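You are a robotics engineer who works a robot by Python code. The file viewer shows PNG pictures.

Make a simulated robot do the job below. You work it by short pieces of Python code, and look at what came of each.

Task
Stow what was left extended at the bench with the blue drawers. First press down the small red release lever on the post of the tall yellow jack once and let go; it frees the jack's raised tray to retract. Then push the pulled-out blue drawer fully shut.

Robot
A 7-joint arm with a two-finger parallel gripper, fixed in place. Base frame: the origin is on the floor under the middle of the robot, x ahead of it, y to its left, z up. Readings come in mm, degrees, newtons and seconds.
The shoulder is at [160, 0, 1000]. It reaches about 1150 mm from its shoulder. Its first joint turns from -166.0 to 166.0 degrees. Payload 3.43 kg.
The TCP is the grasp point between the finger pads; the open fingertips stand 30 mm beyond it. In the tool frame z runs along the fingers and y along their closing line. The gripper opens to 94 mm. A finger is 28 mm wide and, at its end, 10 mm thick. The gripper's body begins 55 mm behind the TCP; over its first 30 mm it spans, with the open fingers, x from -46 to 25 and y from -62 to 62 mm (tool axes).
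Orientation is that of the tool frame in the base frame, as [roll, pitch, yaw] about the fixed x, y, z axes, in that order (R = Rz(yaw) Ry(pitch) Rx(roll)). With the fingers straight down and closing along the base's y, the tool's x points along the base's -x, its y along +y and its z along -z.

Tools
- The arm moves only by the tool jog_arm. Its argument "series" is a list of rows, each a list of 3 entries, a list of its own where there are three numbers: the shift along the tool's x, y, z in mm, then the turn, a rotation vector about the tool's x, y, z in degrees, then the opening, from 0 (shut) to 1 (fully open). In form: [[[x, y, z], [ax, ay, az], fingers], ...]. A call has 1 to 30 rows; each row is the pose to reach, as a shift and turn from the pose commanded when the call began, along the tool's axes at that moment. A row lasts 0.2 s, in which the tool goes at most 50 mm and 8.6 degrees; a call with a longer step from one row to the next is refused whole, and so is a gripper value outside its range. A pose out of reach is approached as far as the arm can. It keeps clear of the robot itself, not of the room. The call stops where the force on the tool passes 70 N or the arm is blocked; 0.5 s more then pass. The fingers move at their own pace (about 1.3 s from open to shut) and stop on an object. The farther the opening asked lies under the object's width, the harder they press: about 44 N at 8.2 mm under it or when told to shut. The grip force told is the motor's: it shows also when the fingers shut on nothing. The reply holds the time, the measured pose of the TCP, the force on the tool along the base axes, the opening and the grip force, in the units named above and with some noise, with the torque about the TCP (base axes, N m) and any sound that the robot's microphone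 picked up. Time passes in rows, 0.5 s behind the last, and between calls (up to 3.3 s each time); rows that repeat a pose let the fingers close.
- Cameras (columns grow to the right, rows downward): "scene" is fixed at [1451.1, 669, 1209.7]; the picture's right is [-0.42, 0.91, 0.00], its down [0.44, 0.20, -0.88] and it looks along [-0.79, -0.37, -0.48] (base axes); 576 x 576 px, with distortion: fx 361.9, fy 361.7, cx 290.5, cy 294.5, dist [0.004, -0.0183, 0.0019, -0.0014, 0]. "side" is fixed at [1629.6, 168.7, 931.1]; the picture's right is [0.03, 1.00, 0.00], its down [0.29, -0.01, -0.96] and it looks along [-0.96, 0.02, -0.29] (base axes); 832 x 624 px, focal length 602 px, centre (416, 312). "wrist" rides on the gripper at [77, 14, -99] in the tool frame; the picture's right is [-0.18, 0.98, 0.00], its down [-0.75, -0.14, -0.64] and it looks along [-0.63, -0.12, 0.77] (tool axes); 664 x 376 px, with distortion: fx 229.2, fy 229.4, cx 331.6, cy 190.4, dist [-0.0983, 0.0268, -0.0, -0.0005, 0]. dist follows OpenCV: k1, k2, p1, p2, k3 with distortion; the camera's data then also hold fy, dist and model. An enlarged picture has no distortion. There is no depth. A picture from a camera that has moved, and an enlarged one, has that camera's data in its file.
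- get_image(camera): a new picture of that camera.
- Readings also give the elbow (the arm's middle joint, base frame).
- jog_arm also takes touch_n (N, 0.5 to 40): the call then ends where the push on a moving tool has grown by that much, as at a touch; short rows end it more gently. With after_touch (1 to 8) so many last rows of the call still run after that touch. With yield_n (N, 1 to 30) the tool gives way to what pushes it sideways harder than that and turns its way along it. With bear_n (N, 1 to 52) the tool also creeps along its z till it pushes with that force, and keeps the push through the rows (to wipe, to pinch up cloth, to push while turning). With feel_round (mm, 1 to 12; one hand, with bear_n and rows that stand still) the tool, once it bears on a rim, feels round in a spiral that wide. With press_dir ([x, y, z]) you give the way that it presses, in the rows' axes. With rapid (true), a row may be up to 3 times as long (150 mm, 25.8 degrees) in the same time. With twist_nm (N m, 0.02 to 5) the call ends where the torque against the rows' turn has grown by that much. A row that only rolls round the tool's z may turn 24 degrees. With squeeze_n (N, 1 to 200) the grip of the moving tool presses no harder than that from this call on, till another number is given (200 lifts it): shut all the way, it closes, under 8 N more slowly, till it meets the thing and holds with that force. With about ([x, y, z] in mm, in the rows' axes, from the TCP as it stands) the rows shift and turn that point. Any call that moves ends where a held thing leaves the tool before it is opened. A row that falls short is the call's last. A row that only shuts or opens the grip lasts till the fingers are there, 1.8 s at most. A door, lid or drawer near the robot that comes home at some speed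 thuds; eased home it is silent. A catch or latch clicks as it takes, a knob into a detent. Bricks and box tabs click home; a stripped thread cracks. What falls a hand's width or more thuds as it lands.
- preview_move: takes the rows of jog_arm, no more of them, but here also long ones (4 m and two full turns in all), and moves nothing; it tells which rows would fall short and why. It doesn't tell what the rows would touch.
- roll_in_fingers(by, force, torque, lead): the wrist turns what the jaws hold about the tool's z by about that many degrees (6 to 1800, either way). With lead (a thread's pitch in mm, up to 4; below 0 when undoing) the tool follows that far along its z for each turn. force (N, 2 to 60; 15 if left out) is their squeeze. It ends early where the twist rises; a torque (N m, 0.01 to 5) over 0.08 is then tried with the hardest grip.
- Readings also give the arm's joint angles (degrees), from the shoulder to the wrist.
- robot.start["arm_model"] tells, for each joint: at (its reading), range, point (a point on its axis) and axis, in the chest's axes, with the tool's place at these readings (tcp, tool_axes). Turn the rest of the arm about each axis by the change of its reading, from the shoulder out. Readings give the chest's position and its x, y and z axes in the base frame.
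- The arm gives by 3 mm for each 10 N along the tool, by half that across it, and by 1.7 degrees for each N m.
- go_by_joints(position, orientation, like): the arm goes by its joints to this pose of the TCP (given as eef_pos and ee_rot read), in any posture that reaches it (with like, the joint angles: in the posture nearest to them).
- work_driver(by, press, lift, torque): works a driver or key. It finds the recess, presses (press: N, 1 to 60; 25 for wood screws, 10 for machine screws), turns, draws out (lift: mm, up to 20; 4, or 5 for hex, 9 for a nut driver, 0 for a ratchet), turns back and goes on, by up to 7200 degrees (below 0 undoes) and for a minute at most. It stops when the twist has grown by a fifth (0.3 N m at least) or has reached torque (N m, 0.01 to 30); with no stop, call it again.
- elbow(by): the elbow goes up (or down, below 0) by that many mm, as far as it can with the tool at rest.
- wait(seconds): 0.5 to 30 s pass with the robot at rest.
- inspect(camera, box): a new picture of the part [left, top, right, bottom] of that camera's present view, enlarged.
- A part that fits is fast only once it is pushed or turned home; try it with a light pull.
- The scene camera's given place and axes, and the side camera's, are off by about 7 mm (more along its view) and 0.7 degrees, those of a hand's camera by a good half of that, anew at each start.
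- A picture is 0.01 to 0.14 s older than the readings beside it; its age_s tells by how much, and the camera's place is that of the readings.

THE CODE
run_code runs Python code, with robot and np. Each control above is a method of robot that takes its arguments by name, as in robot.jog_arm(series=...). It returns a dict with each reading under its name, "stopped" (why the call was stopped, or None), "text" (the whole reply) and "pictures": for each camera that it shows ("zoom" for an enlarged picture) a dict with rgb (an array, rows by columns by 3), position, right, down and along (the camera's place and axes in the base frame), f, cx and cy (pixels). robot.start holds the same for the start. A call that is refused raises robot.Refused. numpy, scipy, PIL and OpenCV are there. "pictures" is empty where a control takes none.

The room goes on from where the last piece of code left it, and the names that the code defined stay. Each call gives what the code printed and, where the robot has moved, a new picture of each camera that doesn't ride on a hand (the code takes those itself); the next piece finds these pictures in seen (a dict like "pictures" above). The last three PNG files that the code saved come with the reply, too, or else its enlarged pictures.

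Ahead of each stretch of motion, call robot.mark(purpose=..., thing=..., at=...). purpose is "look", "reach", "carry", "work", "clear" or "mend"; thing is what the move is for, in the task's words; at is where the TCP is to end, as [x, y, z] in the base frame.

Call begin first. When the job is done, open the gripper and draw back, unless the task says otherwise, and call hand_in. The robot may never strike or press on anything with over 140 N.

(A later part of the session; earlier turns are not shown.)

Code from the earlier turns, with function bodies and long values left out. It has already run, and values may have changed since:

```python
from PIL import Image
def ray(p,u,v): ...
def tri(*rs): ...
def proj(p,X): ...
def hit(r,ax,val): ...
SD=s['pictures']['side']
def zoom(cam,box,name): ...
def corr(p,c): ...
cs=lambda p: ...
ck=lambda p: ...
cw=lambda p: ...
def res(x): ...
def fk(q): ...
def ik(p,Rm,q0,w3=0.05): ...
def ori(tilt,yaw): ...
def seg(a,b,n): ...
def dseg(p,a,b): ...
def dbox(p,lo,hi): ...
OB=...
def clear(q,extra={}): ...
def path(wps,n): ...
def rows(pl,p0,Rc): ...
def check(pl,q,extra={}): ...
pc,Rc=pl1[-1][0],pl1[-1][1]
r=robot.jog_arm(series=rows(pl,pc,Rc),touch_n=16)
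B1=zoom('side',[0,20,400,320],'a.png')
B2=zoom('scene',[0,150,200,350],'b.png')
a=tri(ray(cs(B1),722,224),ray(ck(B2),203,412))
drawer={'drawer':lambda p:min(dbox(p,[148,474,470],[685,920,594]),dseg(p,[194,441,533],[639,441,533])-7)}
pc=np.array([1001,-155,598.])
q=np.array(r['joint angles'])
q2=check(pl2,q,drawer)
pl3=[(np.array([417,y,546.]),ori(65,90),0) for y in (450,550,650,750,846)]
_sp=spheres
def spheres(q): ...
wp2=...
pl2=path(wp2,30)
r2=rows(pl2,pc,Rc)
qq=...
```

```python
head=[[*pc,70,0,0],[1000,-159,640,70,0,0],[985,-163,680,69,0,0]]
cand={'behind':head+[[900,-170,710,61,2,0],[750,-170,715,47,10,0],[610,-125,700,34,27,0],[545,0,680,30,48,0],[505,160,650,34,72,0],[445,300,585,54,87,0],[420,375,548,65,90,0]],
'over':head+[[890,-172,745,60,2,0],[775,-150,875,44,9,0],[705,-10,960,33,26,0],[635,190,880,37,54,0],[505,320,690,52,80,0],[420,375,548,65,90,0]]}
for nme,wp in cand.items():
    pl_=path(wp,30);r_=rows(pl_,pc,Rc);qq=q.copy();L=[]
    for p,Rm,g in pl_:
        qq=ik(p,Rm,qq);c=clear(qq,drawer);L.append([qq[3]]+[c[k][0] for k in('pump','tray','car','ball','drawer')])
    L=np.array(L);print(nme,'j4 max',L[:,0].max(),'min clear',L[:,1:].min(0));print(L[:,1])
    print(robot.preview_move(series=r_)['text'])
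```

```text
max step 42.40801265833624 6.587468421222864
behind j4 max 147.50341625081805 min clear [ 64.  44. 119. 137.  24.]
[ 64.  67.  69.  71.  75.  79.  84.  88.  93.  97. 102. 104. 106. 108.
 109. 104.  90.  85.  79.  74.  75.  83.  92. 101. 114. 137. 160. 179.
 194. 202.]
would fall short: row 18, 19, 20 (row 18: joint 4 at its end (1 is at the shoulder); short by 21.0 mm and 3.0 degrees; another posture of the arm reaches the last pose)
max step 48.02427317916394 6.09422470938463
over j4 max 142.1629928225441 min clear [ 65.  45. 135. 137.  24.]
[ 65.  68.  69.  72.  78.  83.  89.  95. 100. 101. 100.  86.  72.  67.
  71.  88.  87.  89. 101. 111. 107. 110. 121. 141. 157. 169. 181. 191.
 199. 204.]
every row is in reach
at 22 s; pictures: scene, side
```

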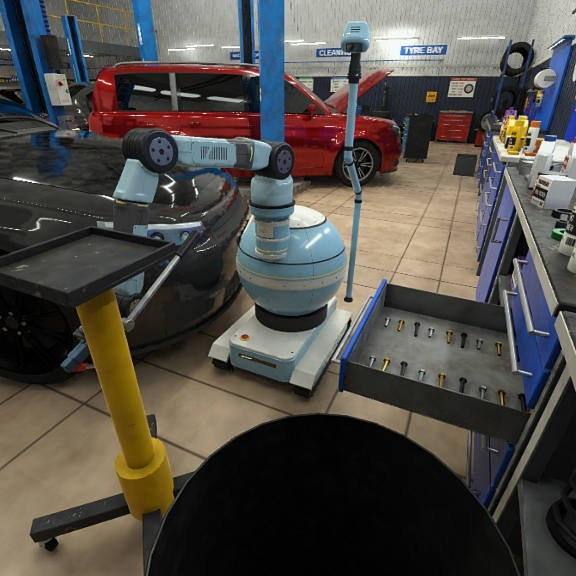

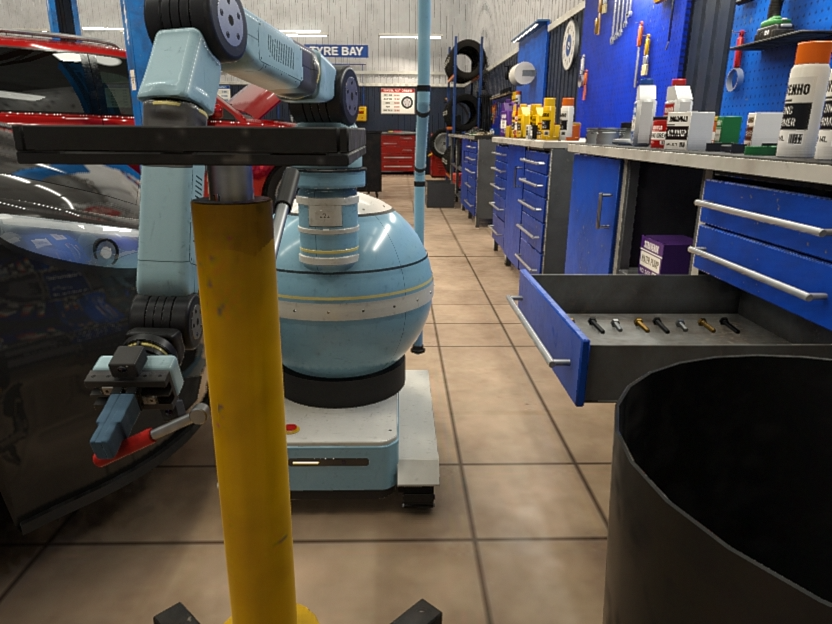

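```python
pl=[(np.array(p,float),Rc,0.) for p in ([1001,-156,608],[1001,-158,625],[1000,-160,645],[996,-162,665],[985,-163,680])]
robot.mark(purpose='clear',thing='red release lever of the yellow jack',at=[985,-163,680])
r=robot.jog_arm(series=rows(pl,pc,Rc));print(r['text'])
pc=pl[-1][0]
assert r['stopped'] is None and np.linalg.norm(np.array(r['eef_pos'])-pc)<8
wp=[[*pc,70,0,0],[890,-172,748,60,2,0],[778,-150,878,44,9,0],[712,-10,962,33,26,0],[645,190,880,37,54,0],[515,320,690,52,80,0],[420,378,548,65,90,0]]
pl2=path(wp,29);r2=rows(pl2,pc,Rc)
robot.mark(purpose='reach',thing='pulled-out blue drawer',at=[420,378,548])
r=robot.jog_arm(series=r2);print(r['text'])
pc,Rc=pl2[-1][0],pl2[-1][1]
W3=robot.get_image(camera='wrist')['pictures']['wrist']
Image.fromarray(W3['rgb']).resize((1328,752),Image.LANCZOS).save('w.png')
A1=zoom('side',[420,250,620,400],'a.png');A2=zoom('scene',[280,260,420,400],'b.png')
```

```text
max step 20.493901531919196 0.0
time_s: 23.0
eef_pos: [985.1, -162.0, 677.6]
ee_rot: [179.6, 69.8, 179.6]
wrist_force: [-0.6, 0.2, 0.6]
moment: [-0.02, 0.0, -0.04]
gripper_width: 0.0
grip_force: 30.7
joint angles: [16.2, 66.7, 2.4, 95.2, -17.1, -51.8, 3.4]
elbow: [615.7, -131.2, 1157.8]
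joints allow a turn about the tool's z of: [290.0, -270.0]
chest position: [161.0, -0.3, 997.2]
chest axes: [[1.0, 0.0, -0.0008], [0.0, 1.0, 0.0], [0.0008, 0.0, 1.0]]
max step 46.72117558659899 5.923455154268207
time_s: 30.1
eef_pos: [420.4, 379.1, 547.2]
ee_rot: [179.8, 64.8, -90.4]
wrist_force: [-0.1, 0.1, 1.2]
moment: [-0.02, 0.0, 0.01]
gripper_width: 0.0
grip_force: 30.3
joint angles: [-15.1, 83.2, 16.6, 128.6, -51.1, -65.4, -38.9]
elbow: [640.1, 141.8, 1017.4]
joints allow a turn about the tool's z of: [300.0, -200.0]
chest position: [160.8, -0.2, 997.2]
chest axes: [[1.0, 0.0, -0.0007], [0.0, 1.0, 0.0], [0.0007, 0.0, 1.0]]
at 31 s; pictures: scene, side, w.png, a.png, b.png
```

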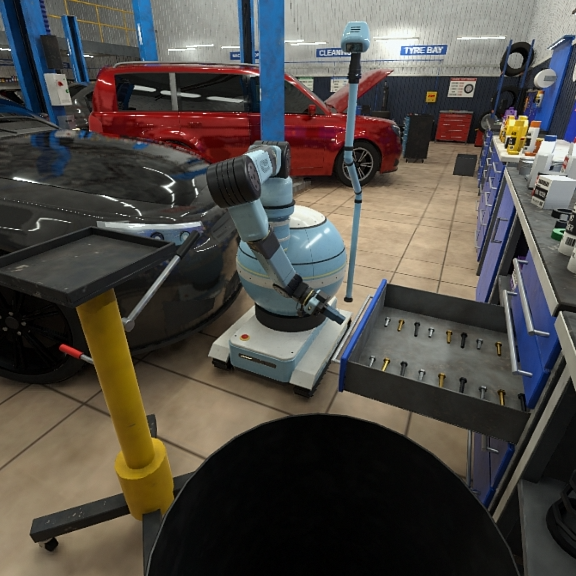

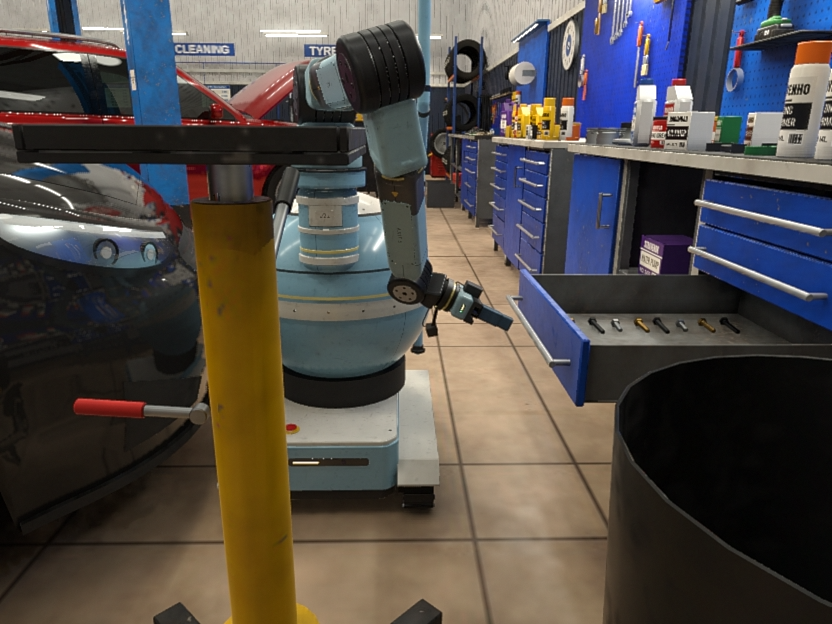

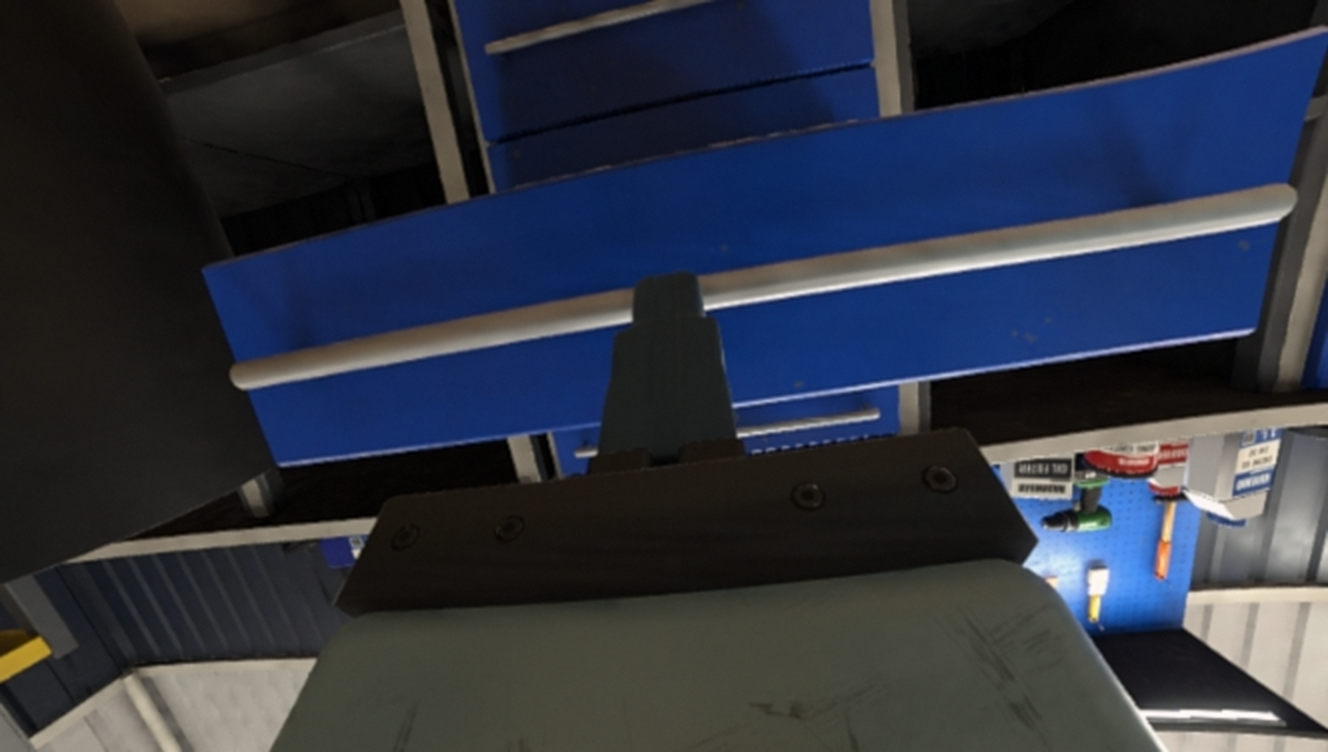

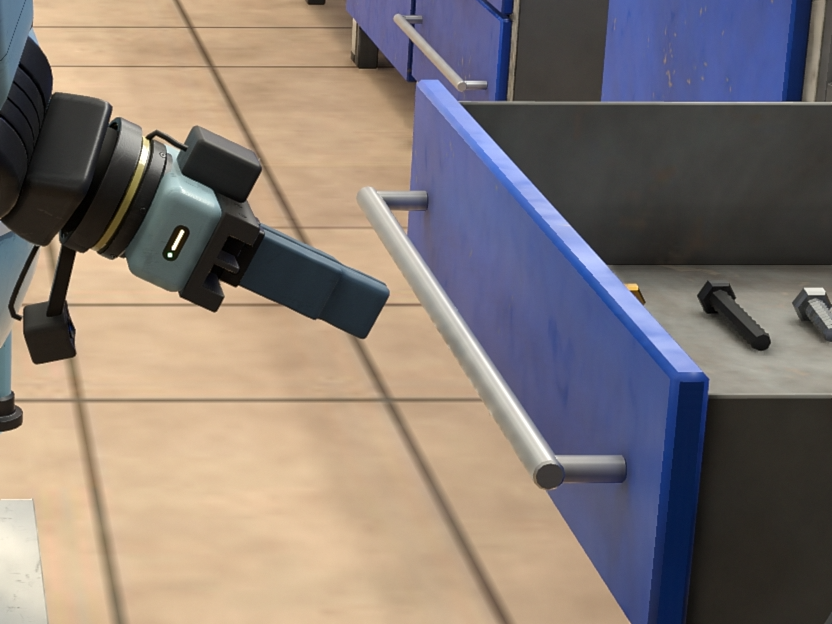

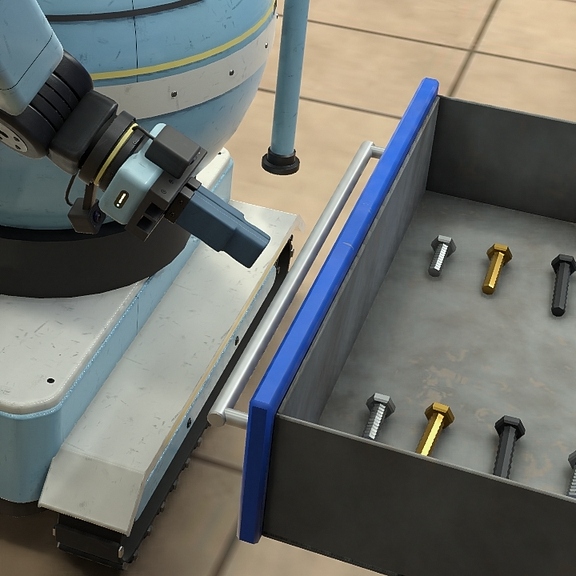

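```python
print('tip',tri(ray(cs(A1),377,309),ray(ck(A2),260,252)), np.array(r['eef_pos'])+Rc[:,2]*30)
print('near',tri(ray(cs(A1),548,474),ray(ck(A2),217,418),ray(cw(W3),238/2,376/2)))
print('far',tri(ray(cs(A1),366,196),ray(ck(A2),367,147),ray(cw(W3),1289/2,201/2)))
print(hit(ray(cw(W3),720/2,290/2),1,441),hit(ray(cw(W3),620/2,307/2),1,441))
```

```text
tip (array([423.4, 405.5, 537.6]), [0.4, 0.4]) [420.4  406.29 534.52]
near (array([638.2, 440.7, 532.8]), [0.4, 0.7, 1.1])
far (array([191.2, 439.5, 532. ]), [1.5, 1.5, 1.5])
[400.7 441.  532.5] [442.  441.  532.6]
at 31 s; pictures: none, as the robot has not moved
```

```python
v=np.array([7,9,8,6,6,8,11,14,17,20,22,23,23,23,23,23,23,23,23,22,21,19,17,15,13,11,9,7,5],float)
yy=np.cumsum(v);yy*= (826-pc[1])/yy[-1]
pl=[(pc+[0,d,-1.0*min(1,d/20)],Rc,0.) for d in yy]
robot.mark(purpose='work',thing='pulled-out blue drawer',at=[420,848,547])
r=robot.jog_arm(series=rows(pl,pc,Rc));print(r['text'])
if r['stopped'] is None: pc=pl[-1][0]
A1=zoom('side',[620,220,832,380],'a.png');A2=zoom('scene',[426,260,576,410],'b.png')
```

```text
max step 22.847006651884726 0.0
time_s: 37.2
eef_pos: [419.4, 825.3, 546.6]
ee_rot: [179.5, 64.6, -90.5]
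wrist_force: [-1.8, -1.5, -1.4]
moment: [-0.01, 0.01, 0.02]
gripper_width: 0.0
grip_force: 30.8
joint angles: [-44.9, 88.4, 35.3, 78.9, -29.3, -32.9, -27.0]
elbow: [494.3, 369.6, 977.9]
joints allow a turn about the tool's z of: [290.0, -260.0]
chest position: [160.7, -0.2, 997.2]
chest axes: [[1.0, 0.0, -0.0006], [0.0, 1.0, -0.0001], [0.0006, 0.0001, 1.0]]
at 38 s; pictures: scene, side, a.png, b.png
```

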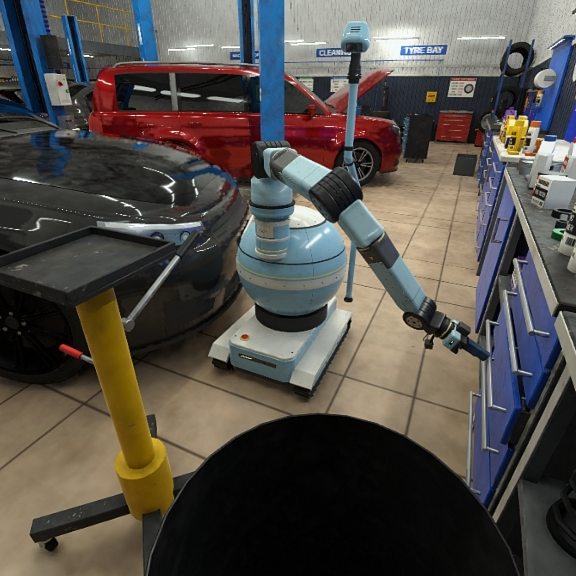

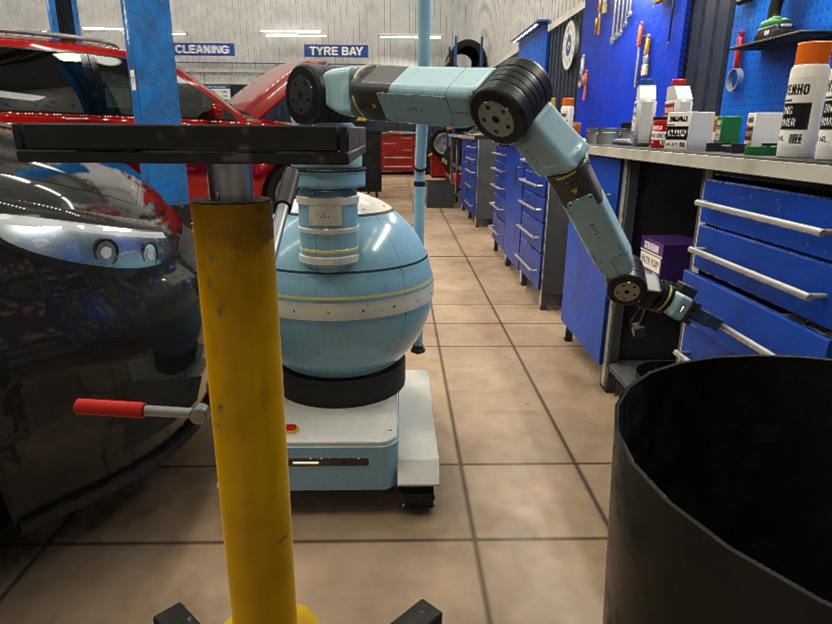

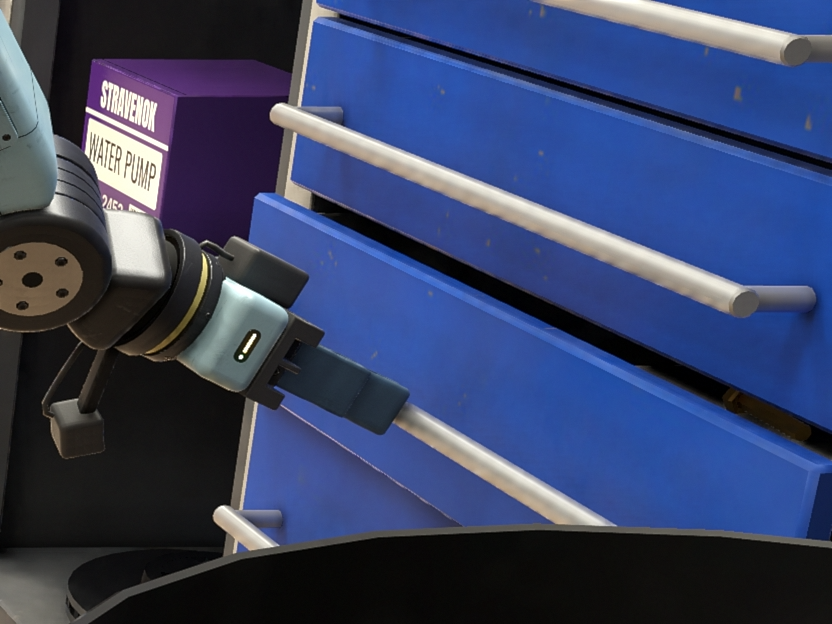

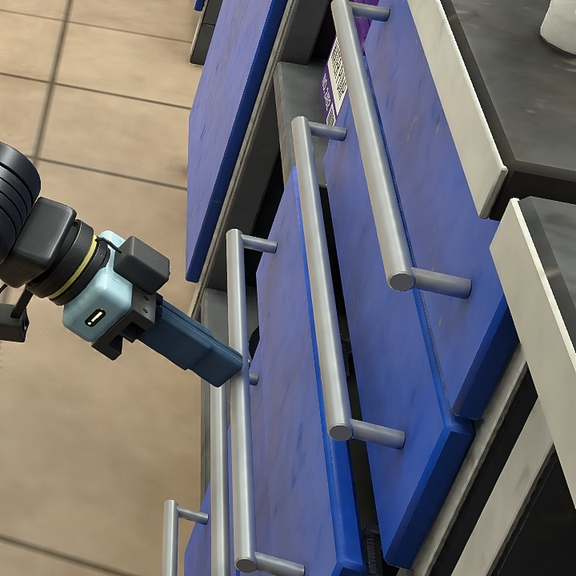

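```python
yy=np.cumsum([3,4,4,3,3]+[2]*9)
pl=[(pc+[0,d,0],Rc,0.) for d in yy]
robot.mark(purpose='work',thing='pulled-out blue drawer',at=[420,849,547])
r=robot.jog_arm(series=rows(pl,pc,Rc),touch_n=18);print(r['text'])
A1=zoom('side',[620,220,832,380],'a.png');A2=zoom('scene',[426,290,576,440],'b.png')
```

```text
max step 4.0 0.0
time_s: 40.4
eef_pos: [420.2, 847.9, 545.3]
ee_rot: [179.8, 64.8, -90.4]
wrist_force: [0.4, -2.6, 2.2]
moment: [0.01, 0.01, -0.03]
gripper_width: 0.0
grip_force: 30.6
joint angles: [-46.4, 89.4, 35.8, 74.9, -29.6, -30.8, -26.1]
elbow: [487.4, 377.3, 969.0]
joints allow a turn about the tool's z of: [290.0, -260.0]
chest position: [160.7, -0.3, 997.2]
chest axes: [[1.0, 0.0, -0.0006], [0.0, 1.0, 0.0], [0.0006, 0.0, 1.0]]
heard: click
stopped in row 11: the force on the tool changed by as much as was asked; the commanded pose now lies on the row's line, as far along as the tool got
at 41 s; pictures: scene, side, a.png, b.png
```

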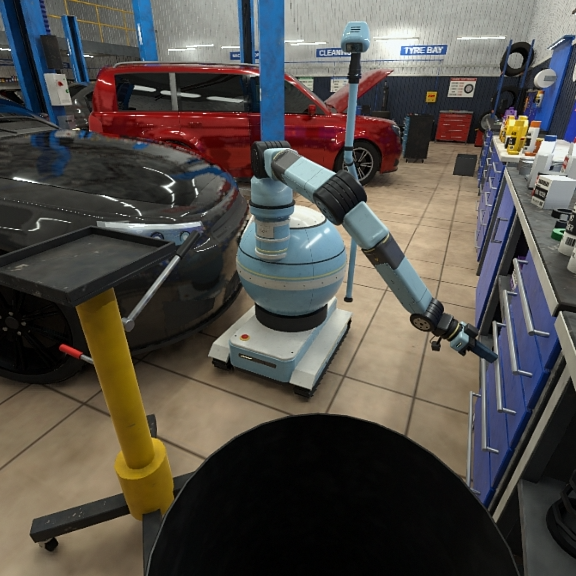

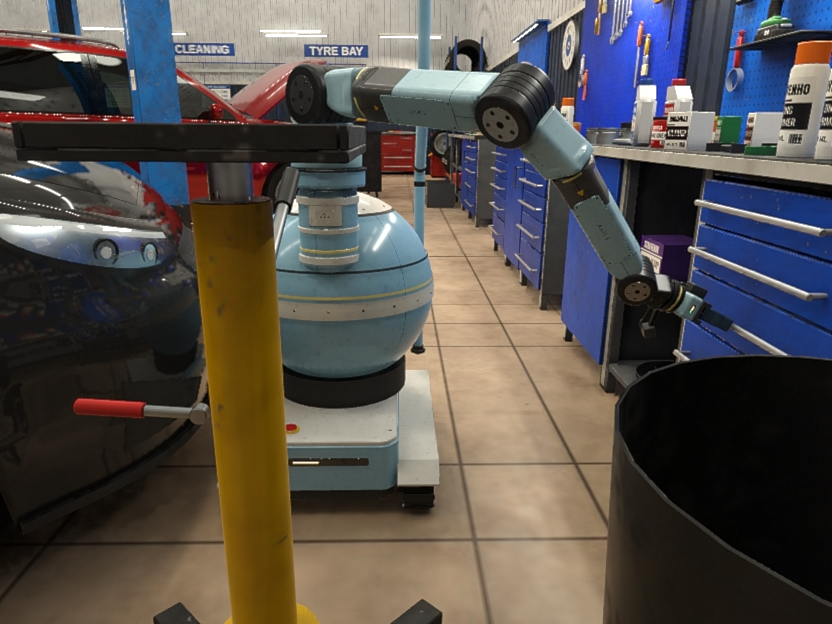

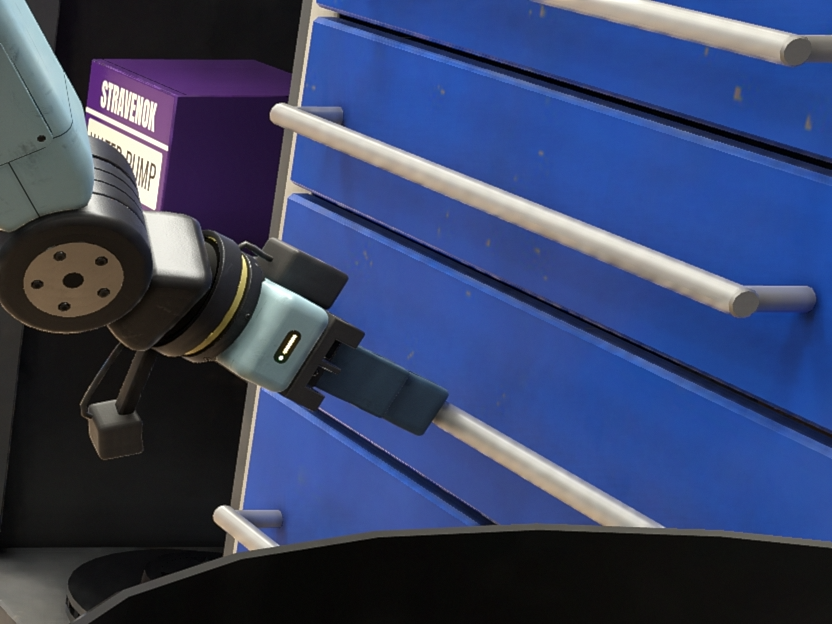

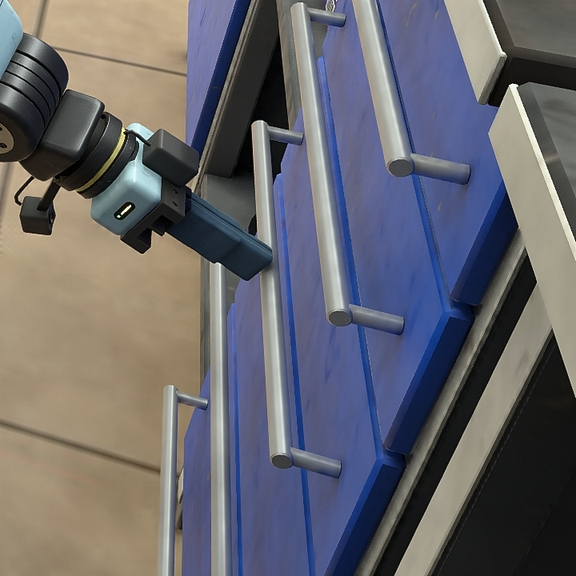

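```python
pc=np.array([420,848.,547]);
d=np.cumsum([6,13,20,25,26,24,19,12,5.])
pl=[(pc+[0,-x,0.25*x],Rc,0. if i<1 else 1.) for i,x in enumerate(d)]
robot.mark(purpose='clear',thing='blue drawer',at=list(map(float,pl[-1][0])))
r=robot.jog_arm(series=rows(pl,pc,Rc));print(r['text'])
A1=zoom('side',[620,220,832,380],'a.png');A2=zoom('scene',[426,290,576,440],'b.png');A3=zoom('side',[0,100,480,460],'c.png')
print('shut bar',hit(ray(ck(A2),281,461),2,532.8),'bar above',hit(ray(ck(A2),339,317),2,655.7))
```

```text
max step 26.800186566514792 0.0
time_s: 43.5
eef_pos: [419.6, 699.8, 581.5]
ee_rot: [179.7, 64.9, -90.2]
wrist_force: [0.8, -0.2, 0.4]
moment: [0.0, -0.02, 0.0]
gripper_width: 93.8
grip_force: 0.0
joint angles: [-36.4, 80.3, 32.3, 101.6, -29.4, -44.7, -30.4]
elbow: [545.3, 316.9, 1048.7]
joints allow a turn about the tool's z of: [290.0, -250.0]
chest position: [160.7, -0.2, 997.2]
chest axes: [[1.0, 0.0, -0.0006], [0.0, 1.0, -0.0001], [0.0006, 0.0001, 1.0]]
shut bar [640.5 880.4 532.8] bar above [640.4 880.6 655.7]
at 44 s; pictures: scene, side, a.png, b.png, c.png
```

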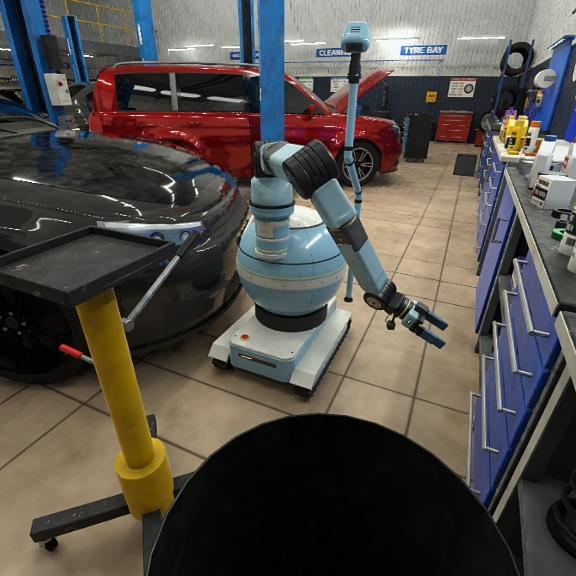

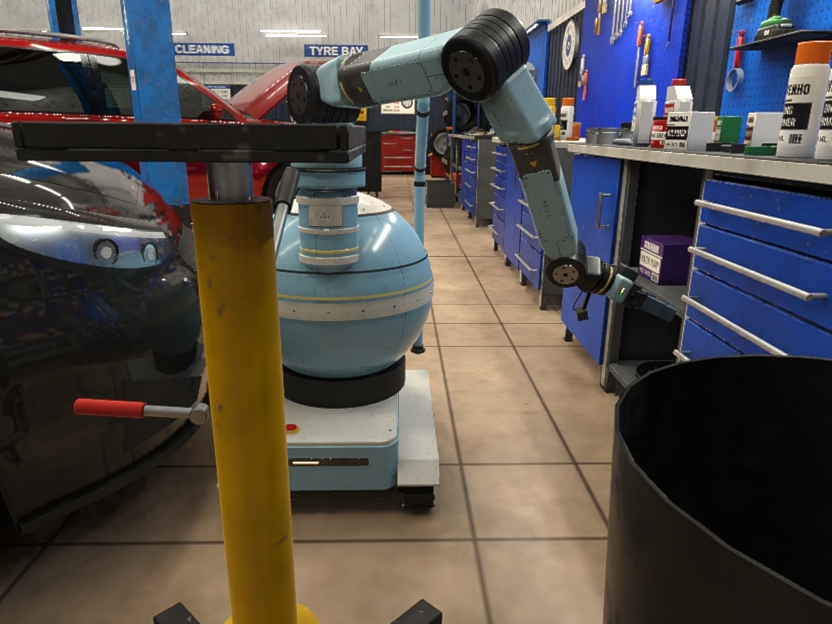

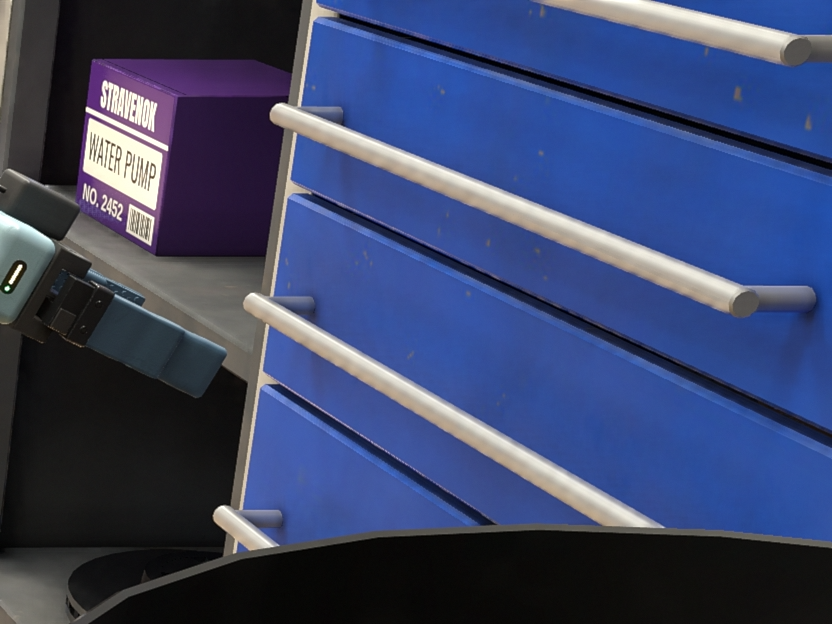

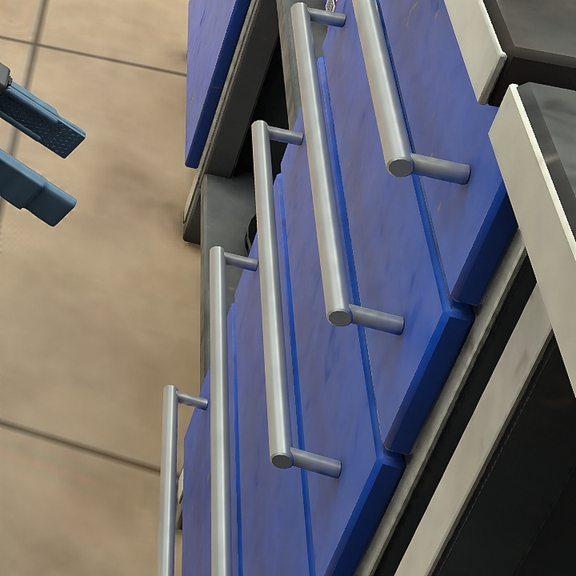

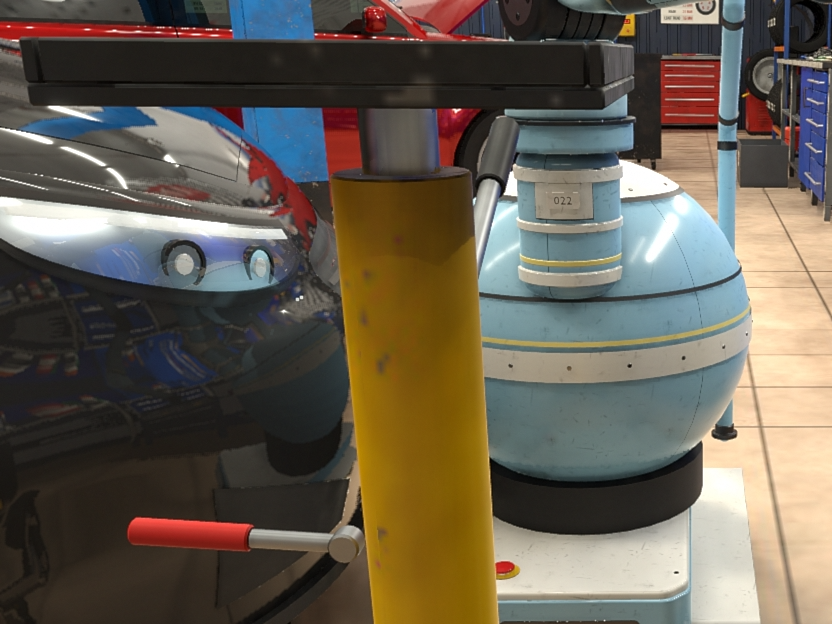

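```python
B3=zoom('side',[0,20,400,320],'a.png')
def edges(B,c0,c1,r0,r1):
    g=B['rgb'][r0:r1,c0:c1].astype(float).mean((1,2));dg=np.diff(g);return r0+np.argmax(dg)+.5
for B in (B1,B3):
    v=edges(B,665,700,280,325);print(v,hit(ray(cs(B),680,v),0,1128))
A4=zoom('side',[0,100,480,460],'c.png')
for B in (A3,A4):
    v=edges(B,260,310,90,125);print(v,hit(ray(cs(B),285,v),0,1128))
```

```text
311.5 [1128.   112.1  897.6]
298.5 [1128.   112.3  902.5]
107.5 [1128.   -16.3  902.8]
106.5 [1128.   -16.3  903.2]
at 46 s; pictures: a.png, c.png
```

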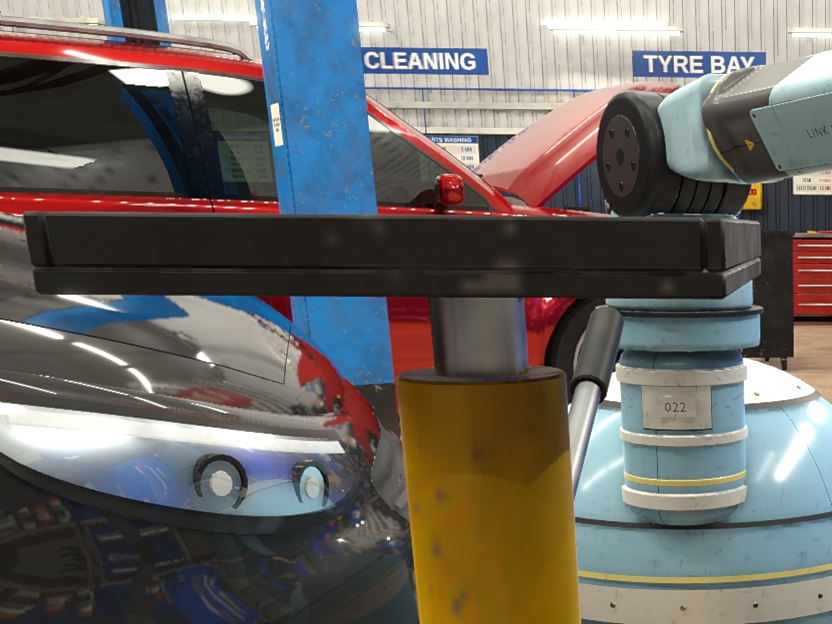

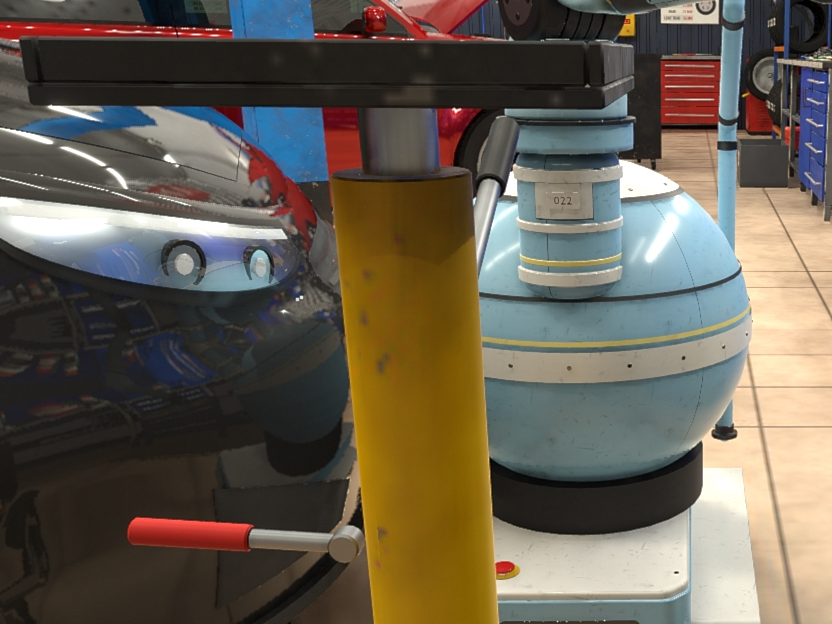

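```python
B4=zoom('side',[0,20,400,320],'a.png')
def top(B):
    g=B['rgb'][195:235,300:360,2].astype(float).mean(1);hi=g[:8].mean();lo=g[-6:].mean()
    return 195+((g-lo)/(hi-lo)).clip(0,1).sum()
print([round(top(B),2) for B in (B1,B3,B4)],'px; 0.39 mm per px')
```

```text
[np.float64(224.11), np.float64(215.55), np.float64(215.55)] px; 0.39 mm per px
at 48 s; pictures: a.png
```

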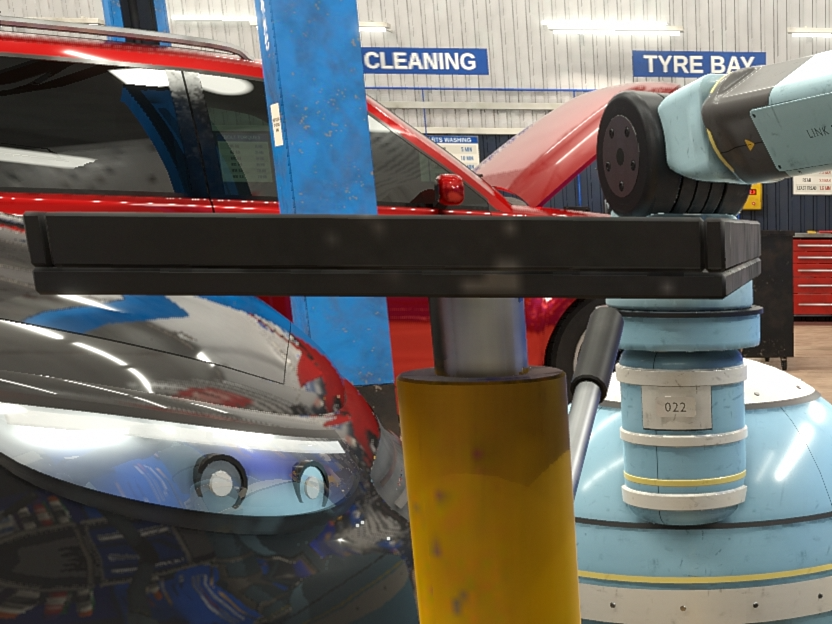

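Request:
hand_in()

```text
Handed in.
```

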